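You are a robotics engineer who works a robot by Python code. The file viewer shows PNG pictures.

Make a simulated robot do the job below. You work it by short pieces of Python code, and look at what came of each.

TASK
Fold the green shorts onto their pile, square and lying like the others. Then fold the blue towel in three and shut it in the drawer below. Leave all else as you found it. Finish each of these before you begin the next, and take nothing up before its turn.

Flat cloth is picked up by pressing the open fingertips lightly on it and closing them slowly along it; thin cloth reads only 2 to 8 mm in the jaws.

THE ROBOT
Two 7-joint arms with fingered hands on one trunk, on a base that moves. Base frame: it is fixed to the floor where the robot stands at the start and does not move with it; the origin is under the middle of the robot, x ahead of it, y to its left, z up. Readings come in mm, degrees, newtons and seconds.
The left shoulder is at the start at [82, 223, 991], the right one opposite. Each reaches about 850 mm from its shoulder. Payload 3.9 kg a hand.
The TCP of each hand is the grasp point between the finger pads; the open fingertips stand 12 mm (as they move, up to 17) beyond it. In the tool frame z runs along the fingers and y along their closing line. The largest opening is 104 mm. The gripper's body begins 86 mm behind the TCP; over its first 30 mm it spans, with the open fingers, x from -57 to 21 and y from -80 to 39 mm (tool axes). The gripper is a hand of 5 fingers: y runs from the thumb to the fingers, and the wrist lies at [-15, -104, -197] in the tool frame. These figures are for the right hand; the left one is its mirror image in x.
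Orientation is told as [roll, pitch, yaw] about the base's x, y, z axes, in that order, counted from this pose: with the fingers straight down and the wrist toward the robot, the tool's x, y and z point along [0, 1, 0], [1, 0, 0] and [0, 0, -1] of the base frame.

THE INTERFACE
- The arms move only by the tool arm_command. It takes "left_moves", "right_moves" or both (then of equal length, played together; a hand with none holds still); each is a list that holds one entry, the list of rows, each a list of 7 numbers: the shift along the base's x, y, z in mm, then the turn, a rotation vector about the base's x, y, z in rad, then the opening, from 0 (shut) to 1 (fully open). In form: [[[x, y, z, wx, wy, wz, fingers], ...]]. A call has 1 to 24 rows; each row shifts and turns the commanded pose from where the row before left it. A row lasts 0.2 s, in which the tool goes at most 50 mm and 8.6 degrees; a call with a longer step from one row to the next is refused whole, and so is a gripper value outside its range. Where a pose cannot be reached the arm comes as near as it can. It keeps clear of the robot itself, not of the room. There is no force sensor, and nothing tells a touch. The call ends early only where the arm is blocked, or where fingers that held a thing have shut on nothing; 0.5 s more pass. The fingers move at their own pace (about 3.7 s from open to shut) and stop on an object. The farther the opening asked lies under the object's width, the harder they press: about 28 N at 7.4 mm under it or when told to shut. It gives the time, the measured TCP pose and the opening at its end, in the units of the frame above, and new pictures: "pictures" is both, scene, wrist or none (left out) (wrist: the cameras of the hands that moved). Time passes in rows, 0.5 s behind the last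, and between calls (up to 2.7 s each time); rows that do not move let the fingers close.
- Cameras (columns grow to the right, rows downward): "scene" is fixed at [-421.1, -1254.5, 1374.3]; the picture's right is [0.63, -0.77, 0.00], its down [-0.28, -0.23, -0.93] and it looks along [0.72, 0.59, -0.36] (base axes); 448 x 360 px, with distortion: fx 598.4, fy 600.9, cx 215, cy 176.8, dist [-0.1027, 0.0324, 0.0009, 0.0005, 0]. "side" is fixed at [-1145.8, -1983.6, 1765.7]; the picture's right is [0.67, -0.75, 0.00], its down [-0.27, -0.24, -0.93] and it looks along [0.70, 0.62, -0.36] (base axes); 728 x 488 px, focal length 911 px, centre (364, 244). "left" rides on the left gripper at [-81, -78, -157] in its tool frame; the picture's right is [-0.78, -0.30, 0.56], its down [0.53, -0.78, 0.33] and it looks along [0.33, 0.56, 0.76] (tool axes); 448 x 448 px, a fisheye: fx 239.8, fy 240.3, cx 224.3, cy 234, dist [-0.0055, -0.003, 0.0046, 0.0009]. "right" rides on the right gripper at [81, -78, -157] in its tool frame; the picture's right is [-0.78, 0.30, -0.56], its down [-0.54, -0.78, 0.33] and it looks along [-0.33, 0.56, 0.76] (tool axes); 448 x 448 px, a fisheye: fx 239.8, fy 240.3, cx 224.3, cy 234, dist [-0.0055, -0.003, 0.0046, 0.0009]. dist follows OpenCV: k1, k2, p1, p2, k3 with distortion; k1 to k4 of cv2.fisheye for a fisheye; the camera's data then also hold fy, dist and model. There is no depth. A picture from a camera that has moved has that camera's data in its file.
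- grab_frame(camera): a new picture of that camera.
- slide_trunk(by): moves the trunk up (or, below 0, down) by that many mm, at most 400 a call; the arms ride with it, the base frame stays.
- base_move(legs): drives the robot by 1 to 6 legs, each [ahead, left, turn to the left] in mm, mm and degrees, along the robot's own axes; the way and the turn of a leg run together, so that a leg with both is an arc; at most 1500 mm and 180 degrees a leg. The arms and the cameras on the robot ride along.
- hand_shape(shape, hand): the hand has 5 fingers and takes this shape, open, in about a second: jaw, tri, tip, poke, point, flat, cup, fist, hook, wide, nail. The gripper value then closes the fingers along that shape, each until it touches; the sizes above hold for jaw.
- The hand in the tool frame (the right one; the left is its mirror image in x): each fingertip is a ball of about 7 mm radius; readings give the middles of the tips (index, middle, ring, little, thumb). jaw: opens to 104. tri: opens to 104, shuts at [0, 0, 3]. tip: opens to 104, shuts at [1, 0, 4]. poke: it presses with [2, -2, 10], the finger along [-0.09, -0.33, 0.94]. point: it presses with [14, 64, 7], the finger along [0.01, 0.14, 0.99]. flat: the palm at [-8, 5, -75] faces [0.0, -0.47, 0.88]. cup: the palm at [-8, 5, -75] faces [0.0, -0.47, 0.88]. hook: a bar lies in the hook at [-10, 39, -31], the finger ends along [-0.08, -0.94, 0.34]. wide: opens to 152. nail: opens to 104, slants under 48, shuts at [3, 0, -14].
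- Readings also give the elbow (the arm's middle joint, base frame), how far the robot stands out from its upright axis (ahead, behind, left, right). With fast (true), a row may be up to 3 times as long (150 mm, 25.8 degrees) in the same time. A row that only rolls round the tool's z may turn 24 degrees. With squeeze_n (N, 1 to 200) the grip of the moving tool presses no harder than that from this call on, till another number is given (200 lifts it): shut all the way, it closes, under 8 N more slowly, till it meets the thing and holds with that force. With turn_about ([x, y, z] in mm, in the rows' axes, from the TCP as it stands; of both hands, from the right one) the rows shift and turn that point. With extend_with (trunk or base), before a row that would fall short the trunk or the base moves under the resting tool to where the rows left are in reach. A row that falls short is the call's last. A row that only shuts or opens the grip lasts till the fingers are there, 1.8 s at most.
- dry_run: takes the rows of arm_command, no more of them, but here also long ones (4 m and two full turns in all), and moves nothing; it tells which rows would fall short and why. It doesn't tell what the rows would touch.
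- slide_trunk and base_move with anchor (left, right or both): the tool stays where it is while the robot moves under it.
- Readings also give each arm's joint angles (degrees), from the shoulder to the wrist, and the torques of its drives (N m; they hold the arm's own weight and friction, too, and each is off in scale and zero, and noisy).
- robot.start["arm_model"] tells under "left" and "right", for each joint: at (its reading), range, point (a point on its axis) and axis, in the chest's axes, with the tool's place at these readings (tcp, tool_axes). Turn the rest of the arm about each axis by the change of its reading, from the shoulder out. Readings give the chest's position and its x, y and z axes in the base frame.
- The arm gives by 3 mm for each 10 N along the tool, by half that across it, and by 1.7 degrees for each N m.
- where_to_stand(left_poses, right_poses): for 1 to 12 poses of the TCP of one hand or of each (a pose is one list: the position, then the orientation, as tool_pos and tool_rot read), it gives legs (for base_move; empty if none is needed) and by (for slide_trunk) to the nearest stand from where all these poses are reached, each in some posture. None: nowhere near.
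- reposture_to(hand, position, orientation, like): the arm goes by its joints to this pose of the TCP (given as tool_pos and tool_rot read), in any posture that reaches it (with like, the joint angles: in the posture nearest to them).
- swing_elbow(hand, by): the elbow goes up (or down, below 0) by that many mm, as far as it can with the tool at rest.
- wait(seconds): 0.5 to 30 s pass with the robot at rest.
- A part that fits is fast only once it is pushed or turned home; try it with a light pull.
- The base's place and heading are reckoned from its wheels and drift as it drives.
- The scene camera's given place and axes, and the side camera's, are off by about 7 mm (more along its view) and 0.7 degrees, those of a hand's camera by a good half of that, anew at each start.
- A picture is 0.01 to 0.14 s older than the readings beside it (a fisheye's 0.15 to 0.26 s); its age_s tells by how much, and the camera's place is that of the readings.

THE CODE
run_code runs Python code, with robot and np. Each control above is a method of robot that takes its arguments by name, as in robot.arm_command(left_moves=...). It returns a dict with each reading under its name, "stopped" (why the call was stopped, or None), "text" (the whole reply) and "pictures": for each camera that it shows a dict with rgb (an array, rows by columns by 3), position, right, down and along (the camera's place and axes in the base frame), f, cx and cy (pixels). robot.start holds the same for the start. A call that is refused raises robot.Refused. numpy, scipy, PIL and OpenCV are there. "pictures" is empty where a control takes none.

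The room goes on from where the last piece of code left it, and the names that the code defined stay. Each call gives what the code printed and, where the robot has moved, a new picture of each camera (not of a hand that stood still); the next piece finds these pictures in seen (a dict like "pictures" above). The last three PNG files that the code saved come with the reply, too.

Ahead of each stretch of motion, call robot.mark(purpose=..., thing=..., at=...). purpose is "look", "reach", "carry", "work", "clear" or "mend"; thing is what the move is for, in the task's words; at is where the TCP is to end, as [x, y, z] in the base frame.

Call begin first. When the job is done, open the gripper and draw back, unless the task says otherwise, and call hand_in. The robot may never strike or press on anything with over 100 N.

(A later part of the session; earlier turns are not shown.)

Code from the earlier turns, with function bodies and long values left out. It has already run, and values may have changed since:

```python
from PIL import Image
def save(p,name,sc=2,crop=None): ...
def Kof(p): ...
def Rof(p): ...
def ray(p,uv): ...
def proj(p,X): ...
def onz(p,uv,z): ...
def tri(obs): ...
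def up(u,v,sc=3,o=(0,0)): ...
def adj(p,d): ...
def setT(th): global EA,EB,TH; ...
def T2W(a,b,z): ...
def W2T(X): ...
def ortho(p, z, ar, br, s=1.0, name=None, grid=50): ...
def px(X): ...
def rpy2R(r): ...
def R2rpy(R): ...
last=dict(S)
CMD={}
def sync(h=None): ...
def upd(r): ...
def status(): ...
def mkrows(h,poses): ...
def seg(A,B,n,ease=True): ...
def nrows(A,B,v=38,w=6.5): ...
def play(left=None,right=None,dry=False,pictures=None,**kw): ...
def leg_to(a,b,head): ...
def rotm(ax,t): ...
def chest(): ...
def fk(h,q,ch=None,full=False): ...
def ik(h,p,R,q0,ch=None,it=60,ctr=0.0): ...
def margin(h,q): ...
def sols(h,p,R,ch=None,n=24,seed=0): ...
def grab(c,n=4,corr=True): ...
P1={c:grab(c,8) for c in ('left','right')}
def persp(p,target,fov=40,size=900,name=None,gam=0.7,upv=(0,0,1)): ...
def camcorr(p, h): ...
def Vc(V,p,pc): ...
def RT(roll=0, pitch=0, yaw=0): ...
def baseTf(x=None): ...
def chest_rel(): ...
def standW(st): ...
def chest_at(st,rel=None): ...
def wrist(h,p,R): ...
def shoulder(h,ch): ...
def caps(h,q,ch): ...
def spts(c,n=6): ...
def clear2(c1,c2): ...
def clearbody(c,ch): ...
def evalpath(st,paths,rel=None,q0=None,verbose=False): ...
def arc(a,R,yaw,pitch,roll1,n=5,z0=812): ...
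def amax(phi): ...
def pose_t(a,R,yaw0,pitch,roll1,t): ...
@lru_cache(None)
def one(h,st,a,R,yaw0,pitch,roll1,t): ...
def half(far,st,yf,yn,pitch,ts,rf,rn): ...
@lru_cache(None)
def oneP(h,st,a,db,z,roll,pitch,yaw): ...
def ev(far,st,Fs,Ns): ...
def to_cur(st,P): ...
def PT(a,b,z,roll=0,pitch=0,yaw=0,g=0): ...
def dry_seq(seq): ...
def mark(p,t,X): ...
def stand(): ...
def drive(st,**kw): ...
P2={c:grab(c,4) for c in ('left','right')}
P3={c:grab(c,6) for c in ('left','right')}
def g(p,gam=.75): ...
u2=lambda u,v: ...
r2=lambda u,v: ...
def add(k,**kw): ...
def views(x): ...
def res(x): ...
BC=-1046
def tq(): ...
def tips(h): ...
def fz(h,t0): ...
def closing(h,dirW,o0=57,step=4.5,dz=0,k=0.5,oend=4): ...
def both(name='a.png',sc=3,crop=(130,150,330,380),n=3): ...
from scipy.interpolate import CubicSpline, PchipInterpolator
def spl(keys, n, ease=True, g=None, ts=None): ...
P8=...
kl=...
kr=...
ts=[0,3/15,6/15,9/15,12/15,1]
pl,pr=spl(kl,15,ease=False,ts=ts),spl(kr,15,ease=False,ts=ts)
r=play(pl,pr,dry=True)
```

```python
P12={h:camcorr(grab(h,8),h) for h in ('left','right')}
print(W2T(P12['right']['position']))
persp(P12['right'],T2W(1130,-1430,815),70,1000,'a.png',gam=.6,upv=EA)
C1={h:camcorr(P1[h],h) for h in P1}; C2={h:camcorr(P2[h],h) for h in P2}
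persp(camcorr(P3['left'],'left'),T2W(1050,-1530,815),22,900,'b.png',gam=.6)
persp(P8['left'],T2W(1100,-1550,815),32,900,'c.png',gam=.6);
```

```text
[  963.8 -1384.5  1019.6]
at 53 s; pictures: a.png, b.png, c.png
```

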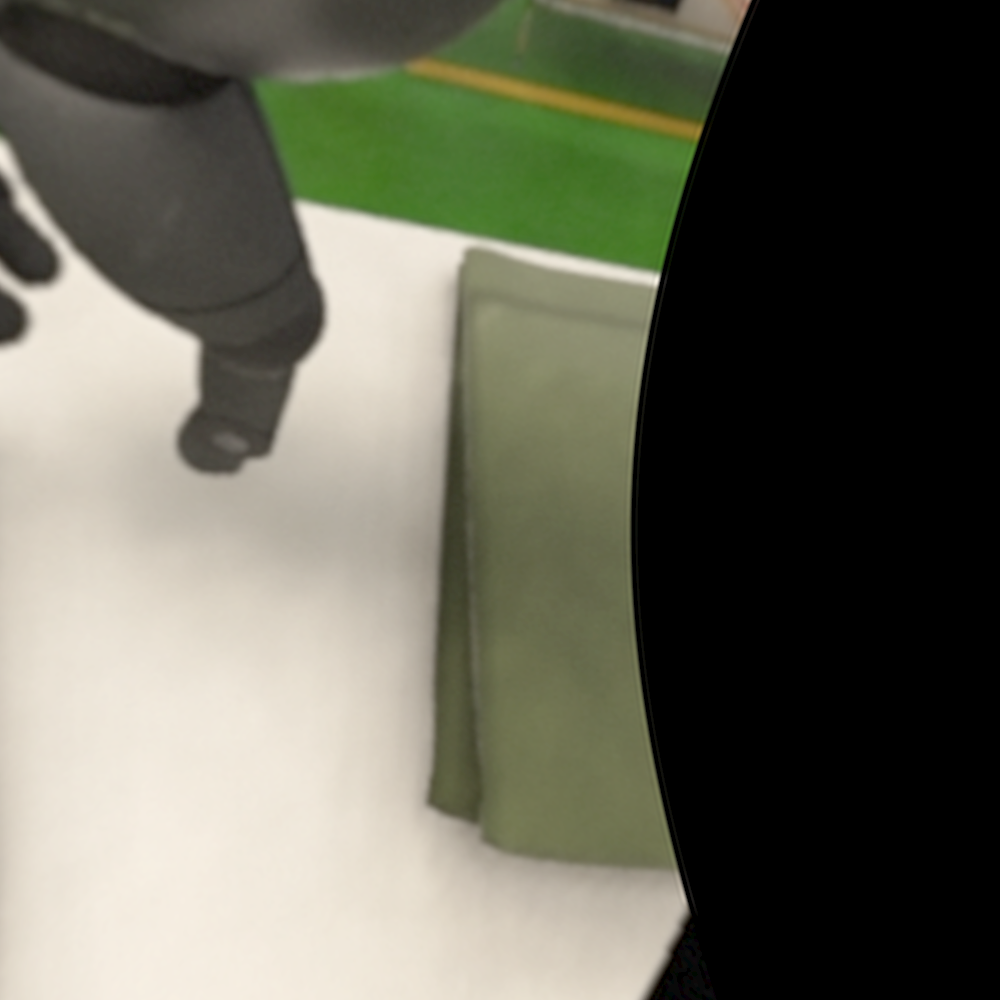

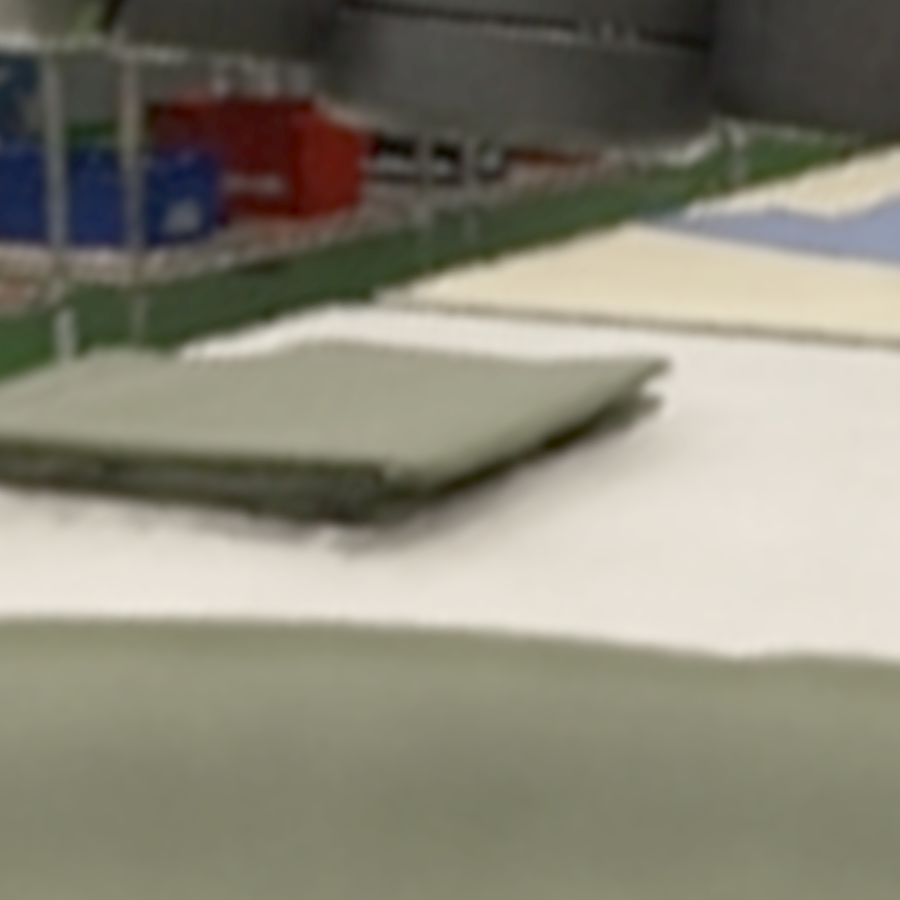

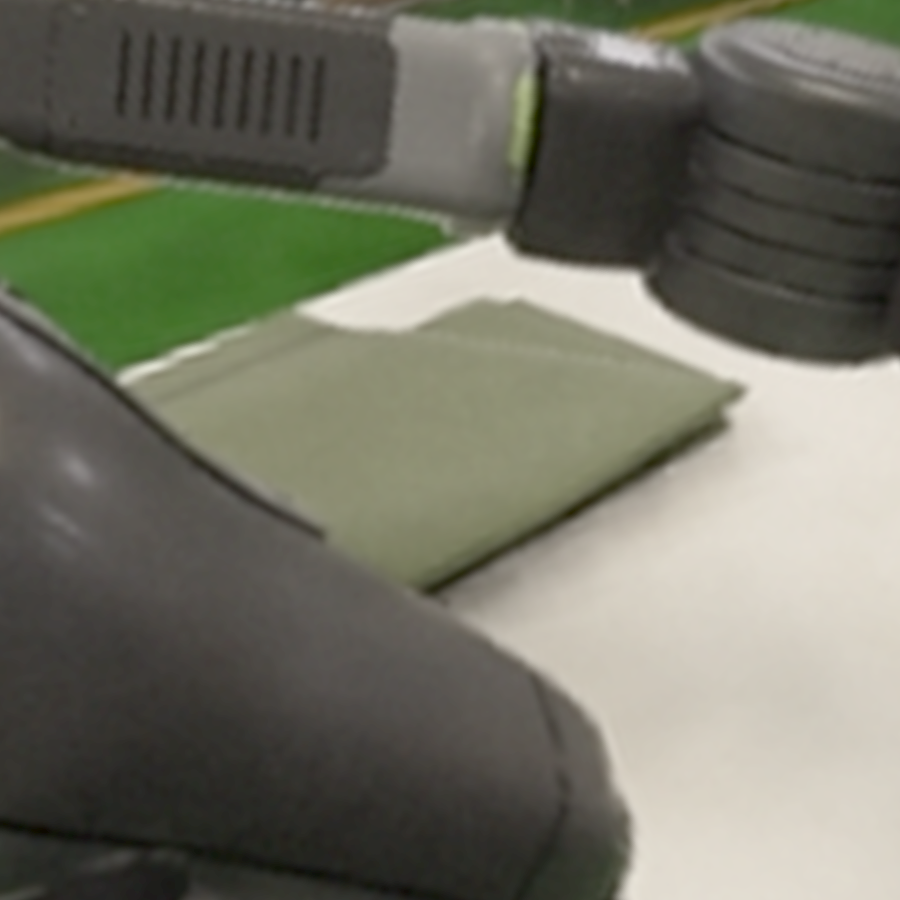

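```python
GL=dict(a=866,b=-1104,roll=-5,yaw=-10); GR=dict(a=866,b=-1303,roll=5,yaw=10); go=.68
kl=[(700,-1396,880,0,0,-80,.4),(745,-1250,905,0,0,-58,.52),(825,-1135,895,-3,0,-28,.65),(866,-1104,868,-5,0,-10,go),(866,-1104,868,-5,0,-10,go)]
kr=[(1085,-1316,890,4,-10,78,.4),(1065,-1322,900,4,-9,68,.48),(985,-1318,905,4,-5,45,.6),(900,-1307,888,5,-1,20,go),(866,-1303,868,5,0,10,go)]
pl,pr=spl(kl,18,ts=[0,.3,.62,.9,1]),spl(kr,18,ts=[0,.25,.55,.82,1])
r=play(pl,pr,dry=True)
s1=stand()
print(evalpath(s1,{'left':pl[::2],'right':pr[::2]},q0={h:last[h+'_joint angles'] for h in ('left','right')})[0])
def pair(a,b,z,pitch,g=0,w=199): return PT(a,b+w/2,z,-5,pitch,-10,g),PT(a,b-w/2,z,5,pitch,10,g)
s3=(405,-1555,0)
seq=[(s1,pl[5],pr[5]),(s1,pl[11],pr[11]),(s1,pl[-1],pr[-1])]+[(s1,*pair(*k)) for k in [(866,-1203,812,0),(880,-1203,950,-15),(930,-1203,1105,-35)]]+[(s3,*pair(*k)) for k in [(1100,-1560,1110,-40),(1275,-1560,1095,-45),(1150,-1560,965,-45),(1035,-1560,852,-50),(960,-1560,870,-50)]]
r=dry_seq(seq)
```

```text
every row is in reach
left fingertips at the last pose, as now bent (base frame): [[1071.0, -943.0, 865.0], [1072.0, -926.0, 864.0], [1072.0, -910.0, 866.0], [1074.0, -894.0, 877.0], [1016.0, -937.0, 865.0]]
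right fingertips at the last pose, as now bent (base frame): [[1103.0, -1117.0, 865.0], [1109.0, -1133.0, 864.0], [1115.0, -1150.0, 866.0], [1122.0, -1164.0, 877.0], [1052.0, -1142.0, 865.0]]
{'err': 0.1, 'mar': 8.4, 'cl': 41.1, 'body': 7.4, 'elbz': 947.6}
every row is in reach
at 53 s; pictures: scene, side
```

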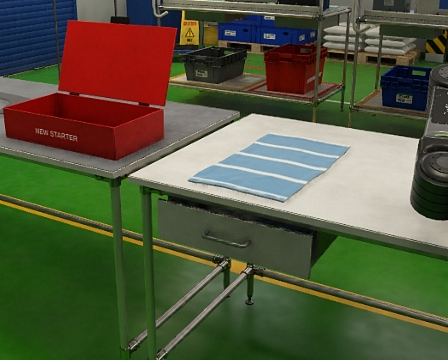

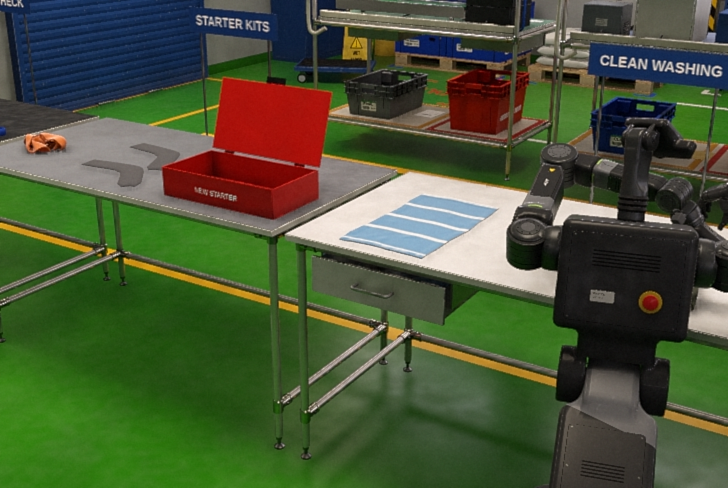

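```python
mark('reach','green shorts',pr[-1][0]); play(pl,pr); status(); P13=both(sc=2,crop=(0,0,448,448))
def mosaic(P,z,ar,br,s,name):
    a=ortho(P['left'],z,ar,br,s); b=ortho(P['right'],z,ar,br,s); Image.fromarray(np.concatenate([a,b],1)).save(name)
mosaic(P13,812,(600,1350),(-1500,-950),1.4,'b.png'); print(tips('left'),tips('right'))
```

```text
left T [  865.5 -1103.7   868.3] cmdT [  866. -1104.   868.] rot [-4.9, -0.7, 0.0] open 71.1 q [124.4, 36.9, -99.2, 117.6, 74.3, -61.3, 64.6] elb [ 611.9 -791.3 1083. ]
right T [  865.5 -1303.3   868. ] cmdT [  866. -1303.   868.] rot [4.8, -0.9, 20.1] open 69.2 q [123.0, 53.6, -93.5, 136.7, 67.9, -84.8, 91.2] elb [  785.5 -1655.5  1058. ]
base T [  388.1 -1271.7] 25.2 chest [  433.1 -1259.   1001.6] trunk [-124.0, 267.0] t 58.3 stopped None
[[  905.9 -1117.4   865.6]
 [  908.5 -1100.4   863.4]
 [  912.4 -1082.8   866.5]
 [  917.8 -1070.    877.5]
 [  823.9 -1096.3   864. ]] [[  905.6 -1290.1   865.2]
 [  908.6 -1306.5   863.6]
 [  911.9 -1323.6   866.1]
 [  914.1 -1338.4   877.9]
 [  823.8 -1310.8   864.1]]
at 58 s; pictures: scene, right, left, side, a.png, b.png
```

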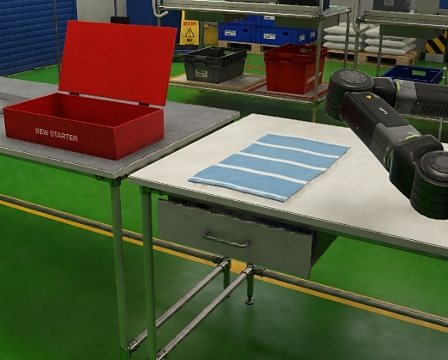

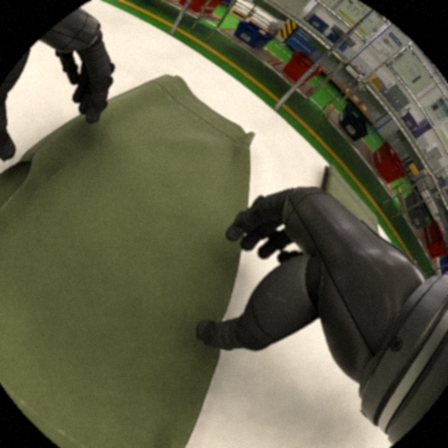

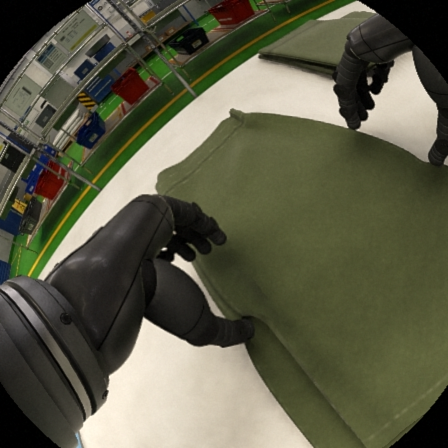

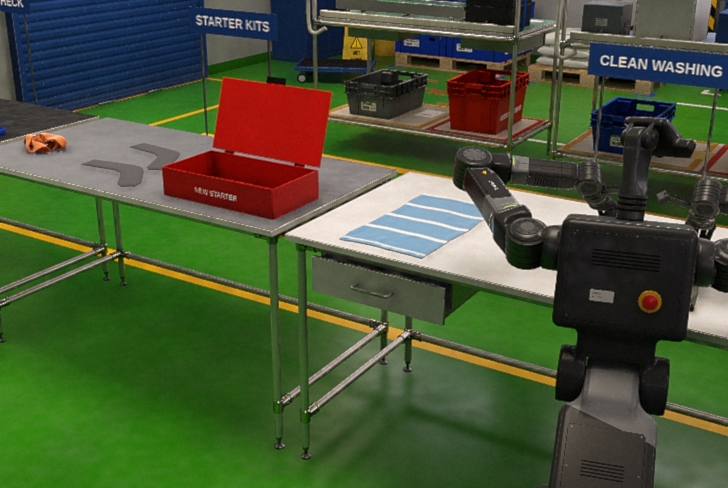

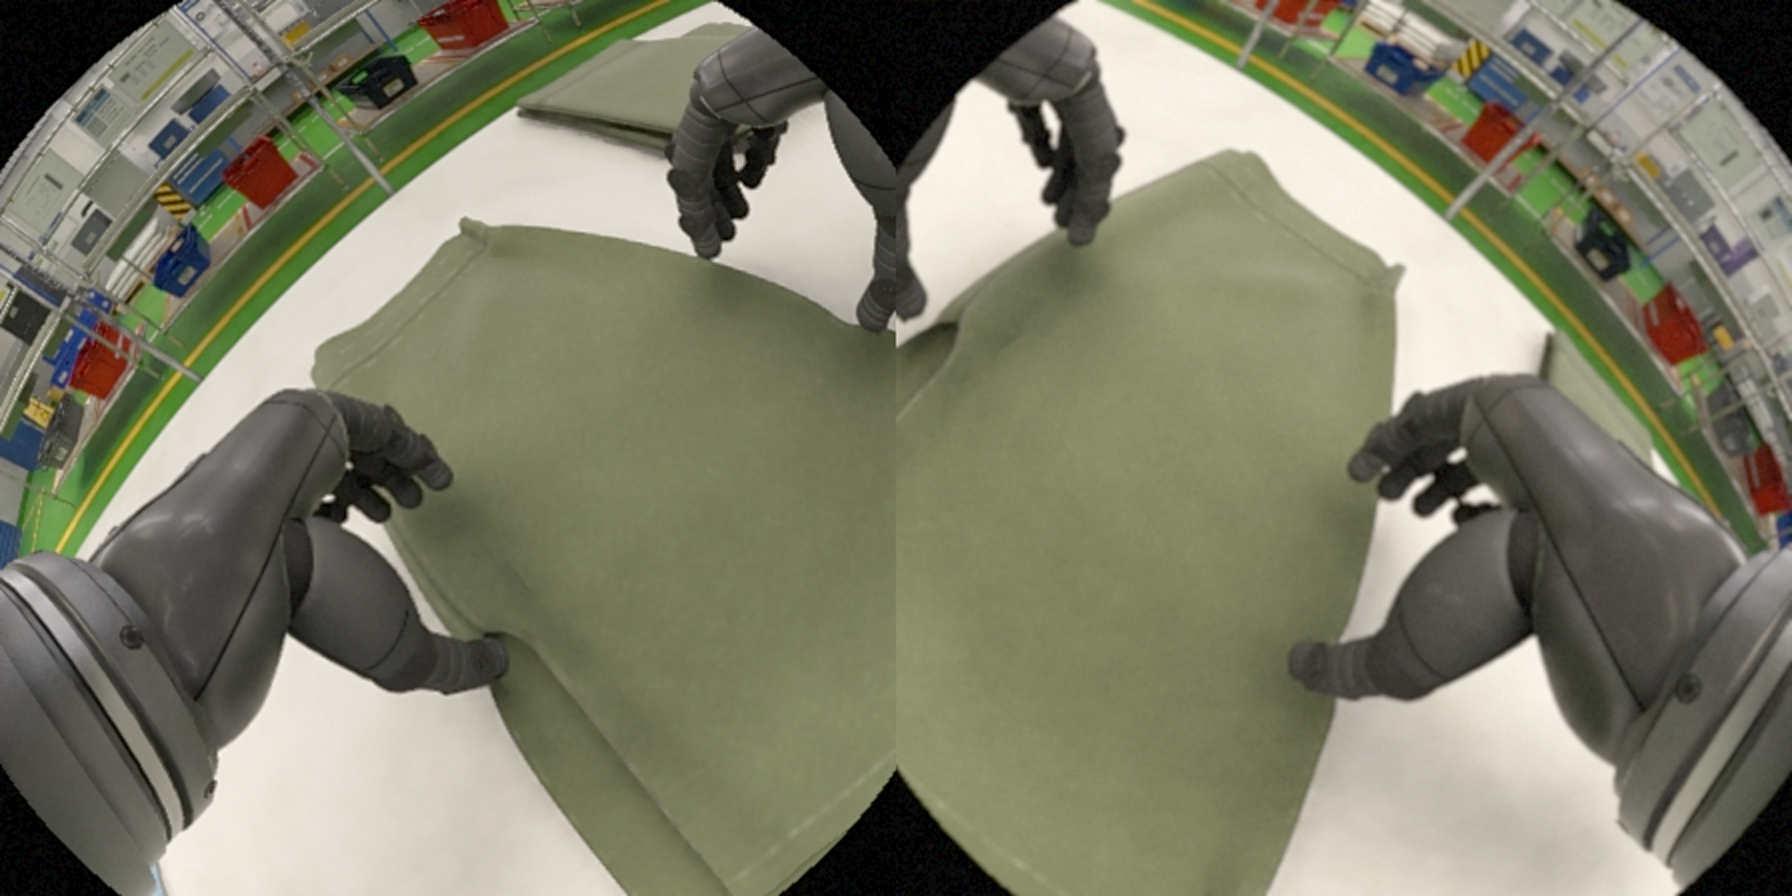

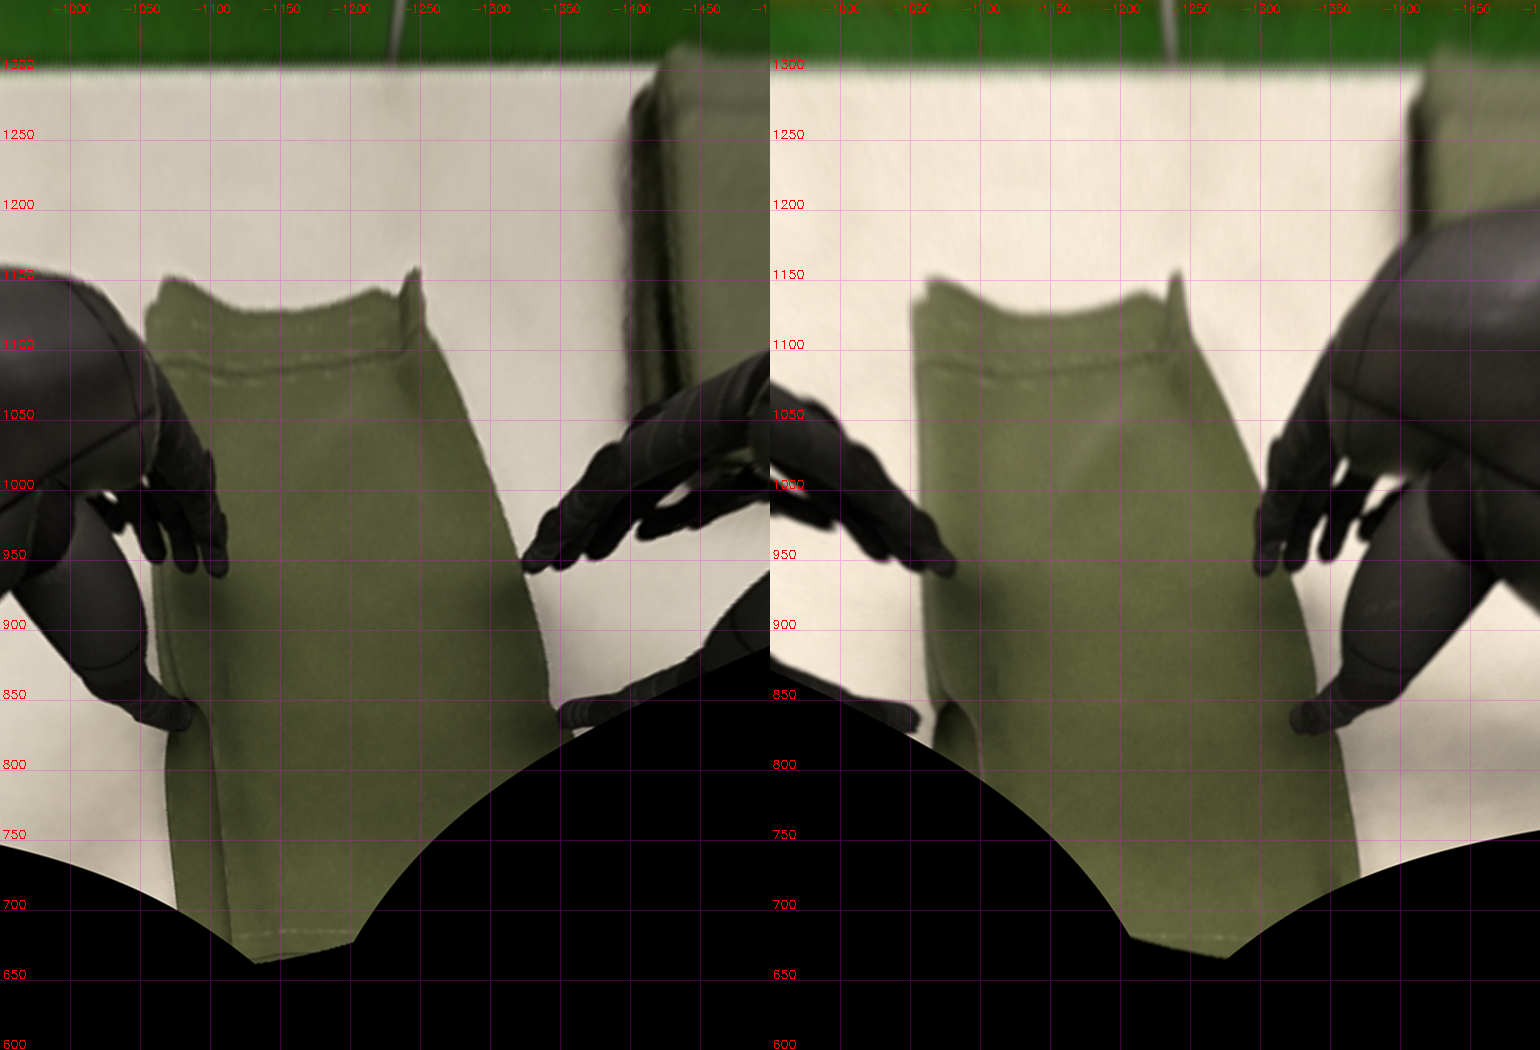

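```python
T0={h:last[h+'_joint torques'] for h in ('left','right')}
zs=[852,834,822,815,811.5]
pl=[PT(865,b,z,-5,0,-10,go) for b,z in zip([-1110,-1115,-1117,-1117,-1117],zs)]
pr=[PT(865,-1302,z,5,0,10,go) for z in zs]
r=play(pl,pr,dry=True)
if 'every row is in reach' in r['text']:
    mark('reach','green shorts',pr[-1][0]); play(pl,pr); status()
    for h in ('left','right'): print(h,fz(h,T0[h])); print(tips(h))
```

```text
every row is in reach
left fingertips at the last pose, as now bent (base frame): [[1088.0, -956.0, 809.0], [1088.0, -939.0, 807.0], [1088.0, -922.0, 810.0], [1090.0, -906.0, 822.0], [1003.0, -950.0, 808.0]]
right fingertips at the last pose, as now bent (base frame): [[1115.0, -1112.0, 809.0], [1121.0, -1128.0, 807.0], [1126.0, -1144.0, 810.0], [1131.0, -1159.0, 821.0], [1037.0, -1147.0, 808.0]]
left T [  864.5 -1116.9   815.3] cmdT [  865.  -1117.    811.5] rot [-4.8, -1.0, 0.0] open 71.1 q [117.8, 34.6, -101.9, 119.0, 63.6, -59.7, 71.0] elb [ 629.9 -798.5 1054. ]
right T [  864.2 -1301.7   815.5] cmdT [  865.  -1302.    811.5] rot [4.9, -1.1, 20.1] open 69.2 q [115.2, 53.4, -97.7, 138.4, 56.5, -82.6, 95.1] elb [  792.1 -1652.6  1030. ]
base T [  388.1 -1271.7] 25.2 chest [  431.6 -1259.3  1002. ] trunk [-124.0, 267.0] t 59.7 stopped None
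left [ 3.7 -1.5  4.2]
[[  904.9 -1130.6   812.8]
 [  907.5 -1113.6   810.6]
 [  911.4 -1096.    813.7]
 [  916.8 -1083.3   824.8]
 [  822.9 -1109.5   810.7]]
right [1.8 2.1 4.4]
[[  904.2 -1288.5   812.9]
 [  907.3 -1304.9   811.3]
 [  910.6 -1322.    813.7]
 [  912.7 -1336.8   825.5]
 [  822.4 -1309.2   811.5]]
at 60 s; pictures: scene, right, left, side
```

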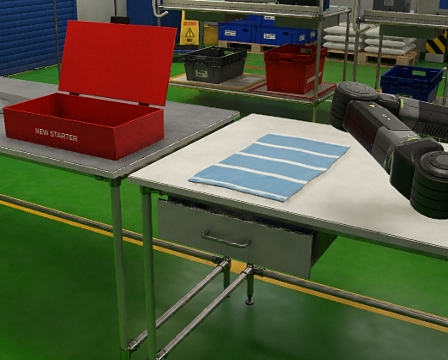

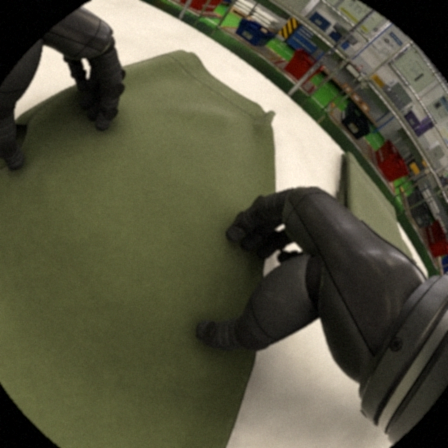

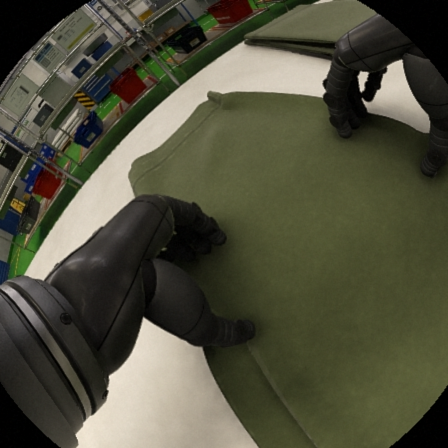

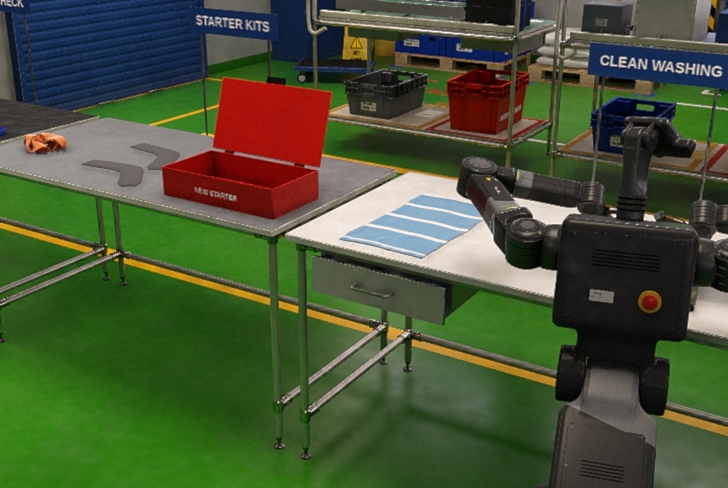

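```python
Z=np.zeros(3)
play(closing('left',Z,o0=70.5),closing('right',Z,o0=70.5)); status()
for h in ('left','right'): print(h,fz(h,T0[h])); print(tips(h))
P14=both(sc=2,crop=(0,0,448,448)); mosaic(P14,812,(600,1350),(-1500,-950),1.4,'b.png')
```

```text
left T [  866.  -1116.8   815.5] cmdT [  865.  -1117.    811.5] rot [-4.8, -1.2, -0.1] open 9.9 q [117.8, 34.6, -101.8, 119.0, 63.4, -59.6, 70.9] elb [ 629.9 -798.5 1054. ]
right T [  865.6 -1301.4   815.1] cmdT [  865.  -1302.    811.5] rot [4.9, -1.4, 20.1] open 11.3 q [115.2, 53.4, -97.7, 138.5, 56.1, -82.6, 95.2] elb [  793.  -1652.8  1029. ]
base T [  388.1 -1271.7] 25.2 chest [  432.4 -1259.1  1001.7] trunk [-124.0, 267.0] t 65.9 stopped None
left [ 6.2 -3.1  3.4]
[[  877.1 -1126.3   811.8]
 [  880.6 -1108.2   812.2]
 [  880.5 -1091.    812.4]
 [  884.5 -1077.3   824.3]
 [  863.1 -1118.8   816.4]]
right [4.  2.8 3.8]
[[  879.1 -1291.2   811.8]
 [  881.9 -1309.3   811.2]
 [  880.5 -1327.3   813. ]
 [  885.1 -1342.6   823.2]
 [  865.3 -1298.3   817.4]]
at 66 s; pictures: scene, right, left, side, a.png, b.png
```

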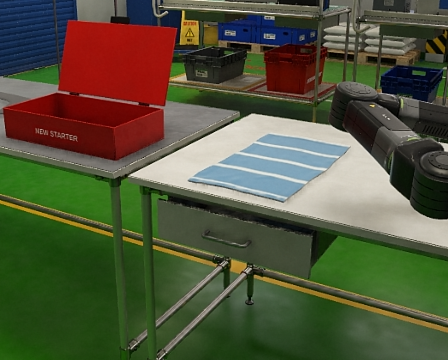

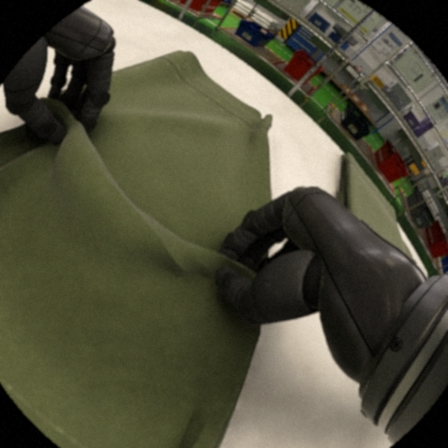

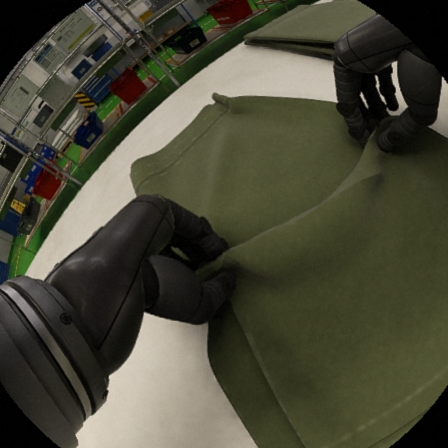

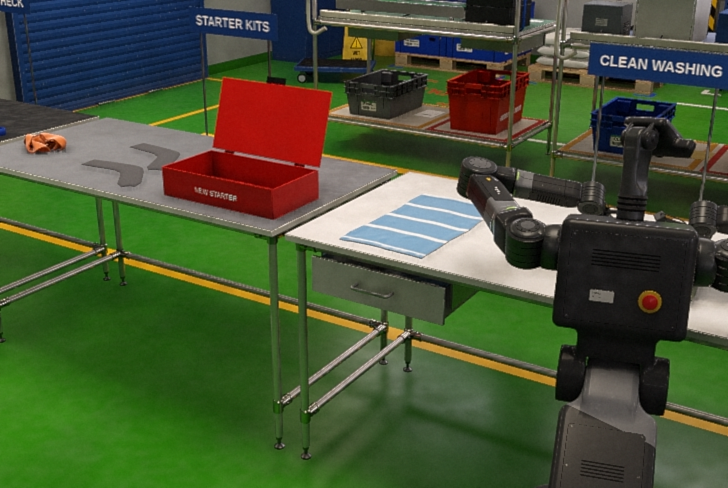

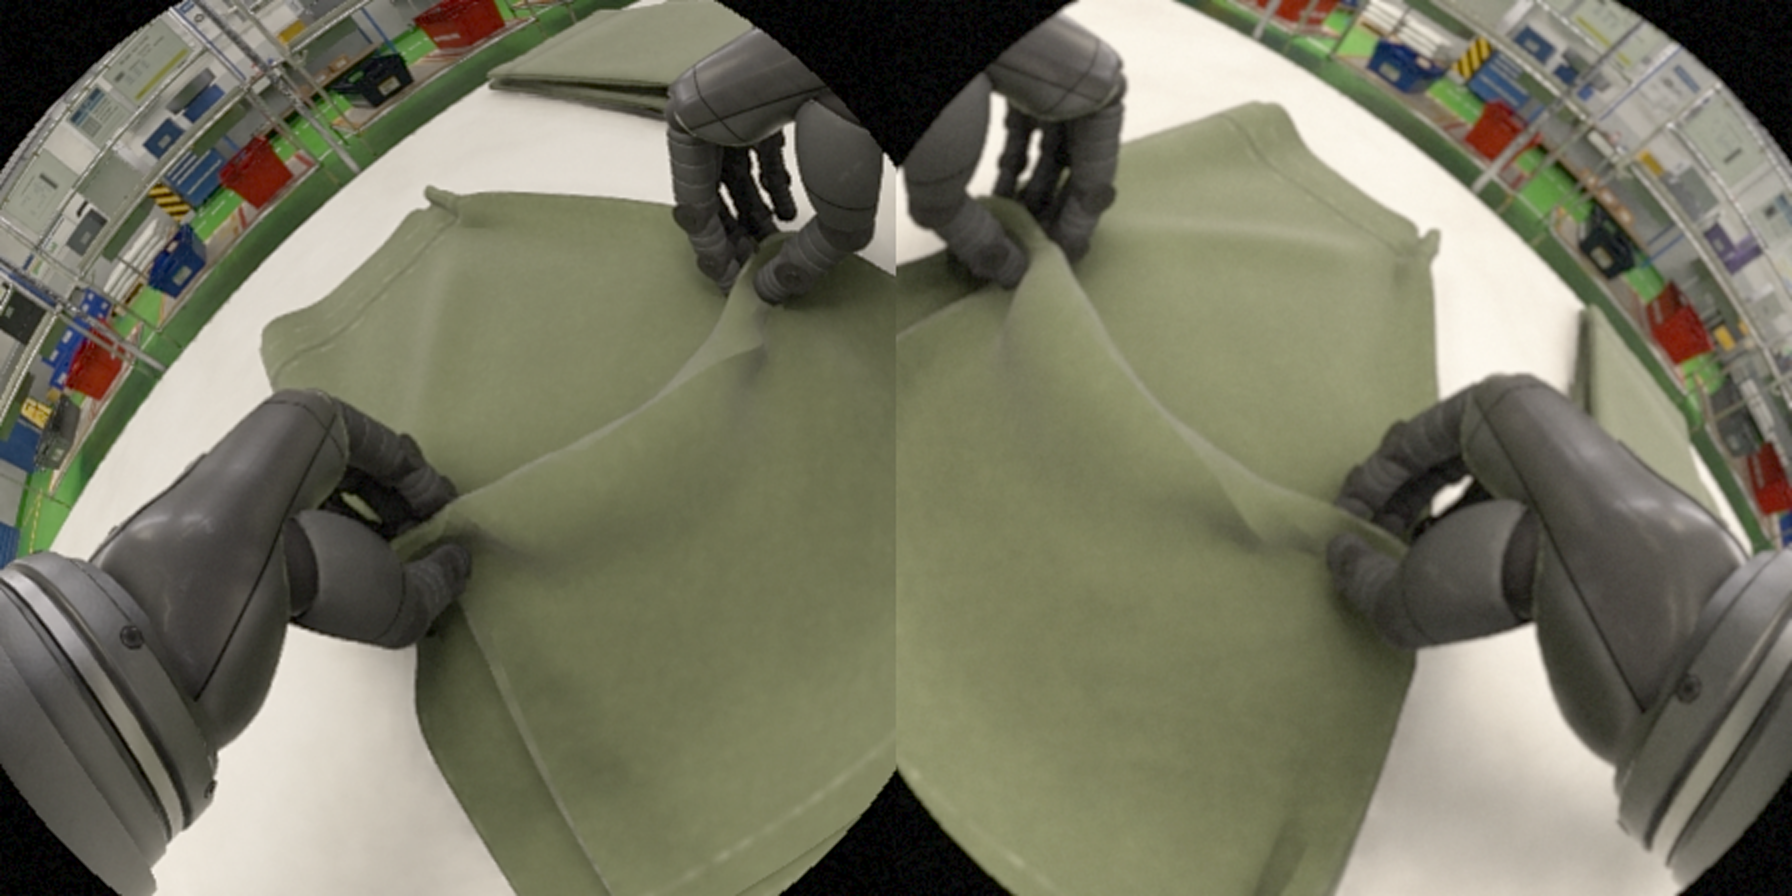

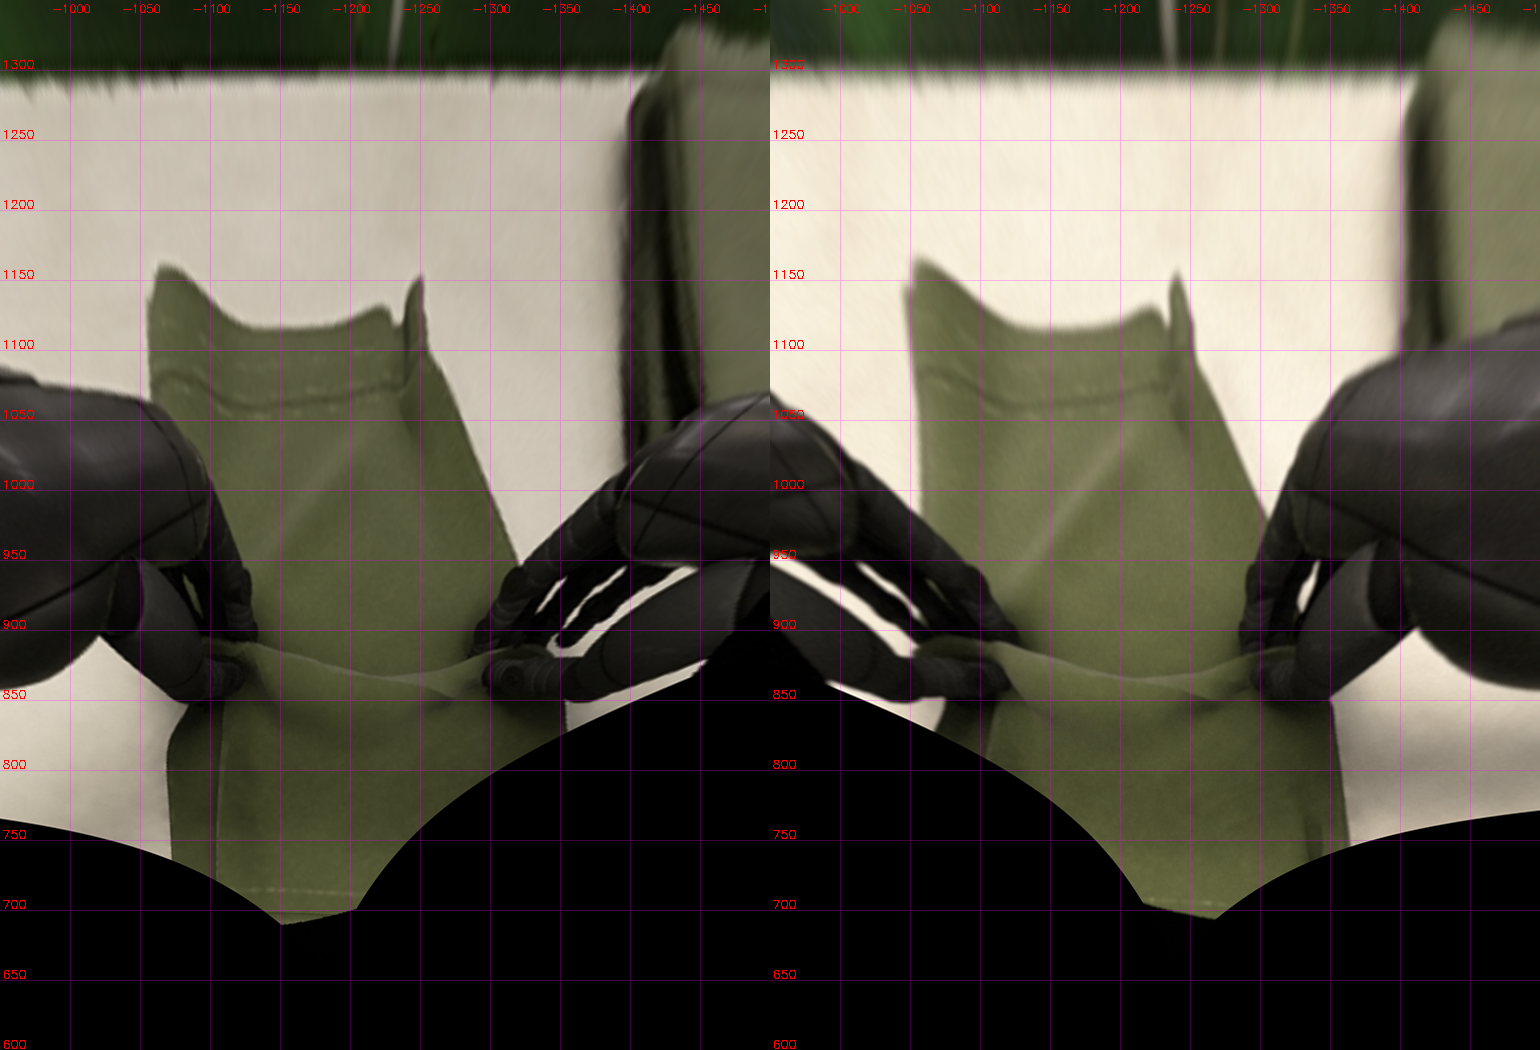

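```python
def pairpath(keys,n,ts=None,ease=True,w=185):
    K=np.array(keys,float); t=np.linspace(0,1,len(K)) if ts is None else np.array(ts,float); f=PchipInterpolator(t,K); u=np.arange(1,n+1)/n
    if ease: u=0.45*u+0.55*(3*u*u-2*u**3)
    Ps=[pair(*f(x),w=w) for x in u]; return [p[0] for p in Ps],[p[1] for p in Ps]
pl,pr=pairpath([(865,-1209.5,811.5,0,0),(868,-1209.5,870,-4,0),(876,-1209.5,940,-12,0)],7)
r=play(pl,pr,dry=True)
if 'every row is in reach' in r['text']:
    mark('carry','green shorts',pr[-1][0]); play(pl,pr); status(); P15=both(sc=2,crop=(0,0,448,448))
```

```text
every row is in reach
left fingertips at the last pose, as now bent (base frame): [[1070.0, -955.0, 940.0], [1070.0, -937.0, 940.0], [1066.0, -920.0, 940.0], [1064.0, -905.0, 952.0], [1054.0, -950.0, 941.0]]
right fingertips at the last pose, as now bent (base frame): [[1101.0, -1119.0, 940.0], [1106.0, -1136.0, 940.0], [1107.0, -1154.0, 941.0], [1111.0, -1169.0, 952.0], [1087.0, -1128.0, 942.0]]
left T [  876.2 -1117.    940.5] cmdT [  876. -1117.   940.] rot [-2.8, -12.8, 1.0] open 6.9 q [130.9, 36.4, -95.1, 120.8, 68.3, -63.7, 71.3] elb [ 603.8 -797.  1110. ]
right T [  875.5 -1302.1   940.7] cmdT [  876. -1302.   940.] rot [3.0, -12.4, 19.4] open 3.7 q [130.8, 51.7, -88.3, 137.7, 67.8, -91.4, 91.4] elb [  780.4 -1649.6  1087. ]
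base T [  388.2 -1271.7] 25.2 chest [  434.1 -1258.9   999.5] trunk [-124.0, 267.0] t 68.1 stopped None
at 70 s; pictures: scene, right, left, side, a.png
```

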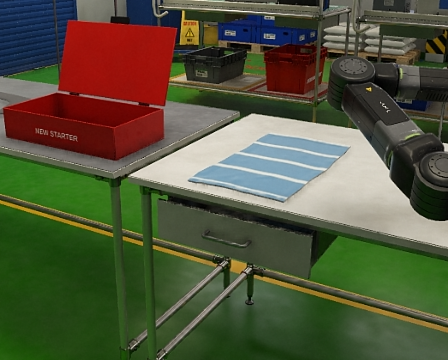

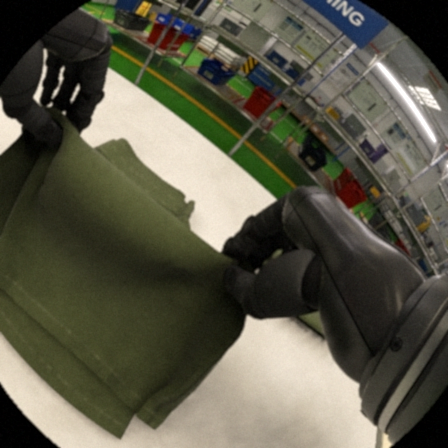

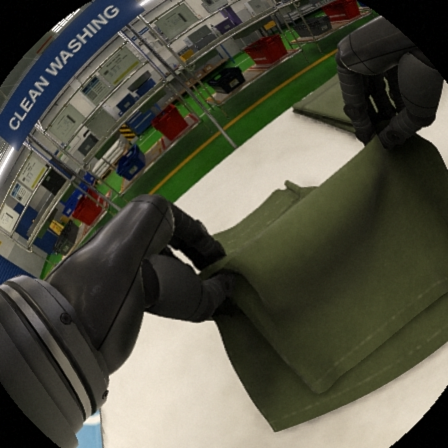

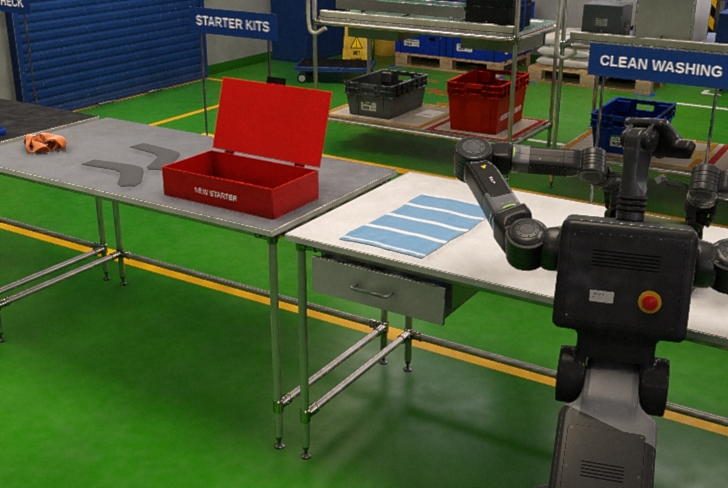

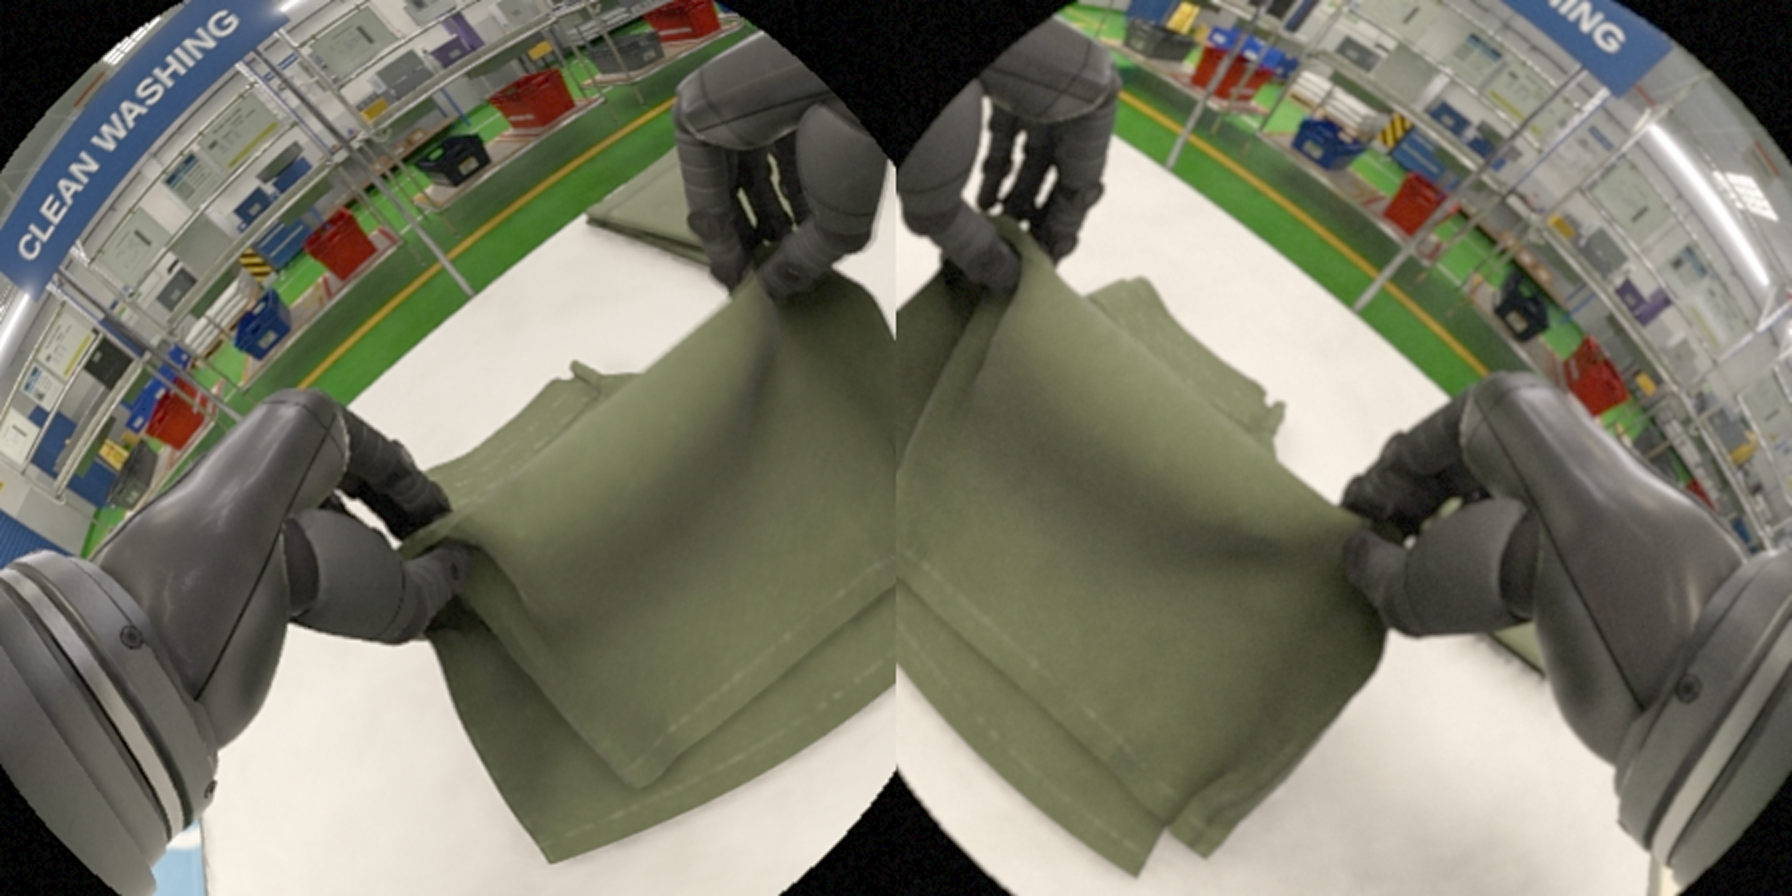

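```python
P15={h:camcorr(grab(h,8),h) for h in ('left','right')}
mosaic(P15,805,(600,1250),(-1450,-950),1.5,'b.png')
print(W2T(P15['left']['position']),W2T(P15['right']['position']))
persp(P15['left'],T2W(850,-1130,860),70,900,'a.png',gam=.5); persp(P15['right'],T2W(850,-1300,860),70,900,'c.png',gam=.55)
print(last['left_fingertips'],last['right_fingertips'])
```

```text
[  752.1 -1173.   1083.3] [  756.3 -1246.1  1076.2]
[[-2.1, 13.4, 4.0], [11.1, 9.9, 3.8], [28.1, 7.7, 0.0], [43.4, 7.8, -12.4], [-1.0, -0.7, -0.1]] [[15.7, 10.7, 4.8], [-11.5, 11.0, 4.2], [-28.0, 5.8, 0.8], [-43.5, 7.0, -11.9], [2.6, 0.5, -0.9]]
at 70 s; pictures: b.png, a.png, c.png
```

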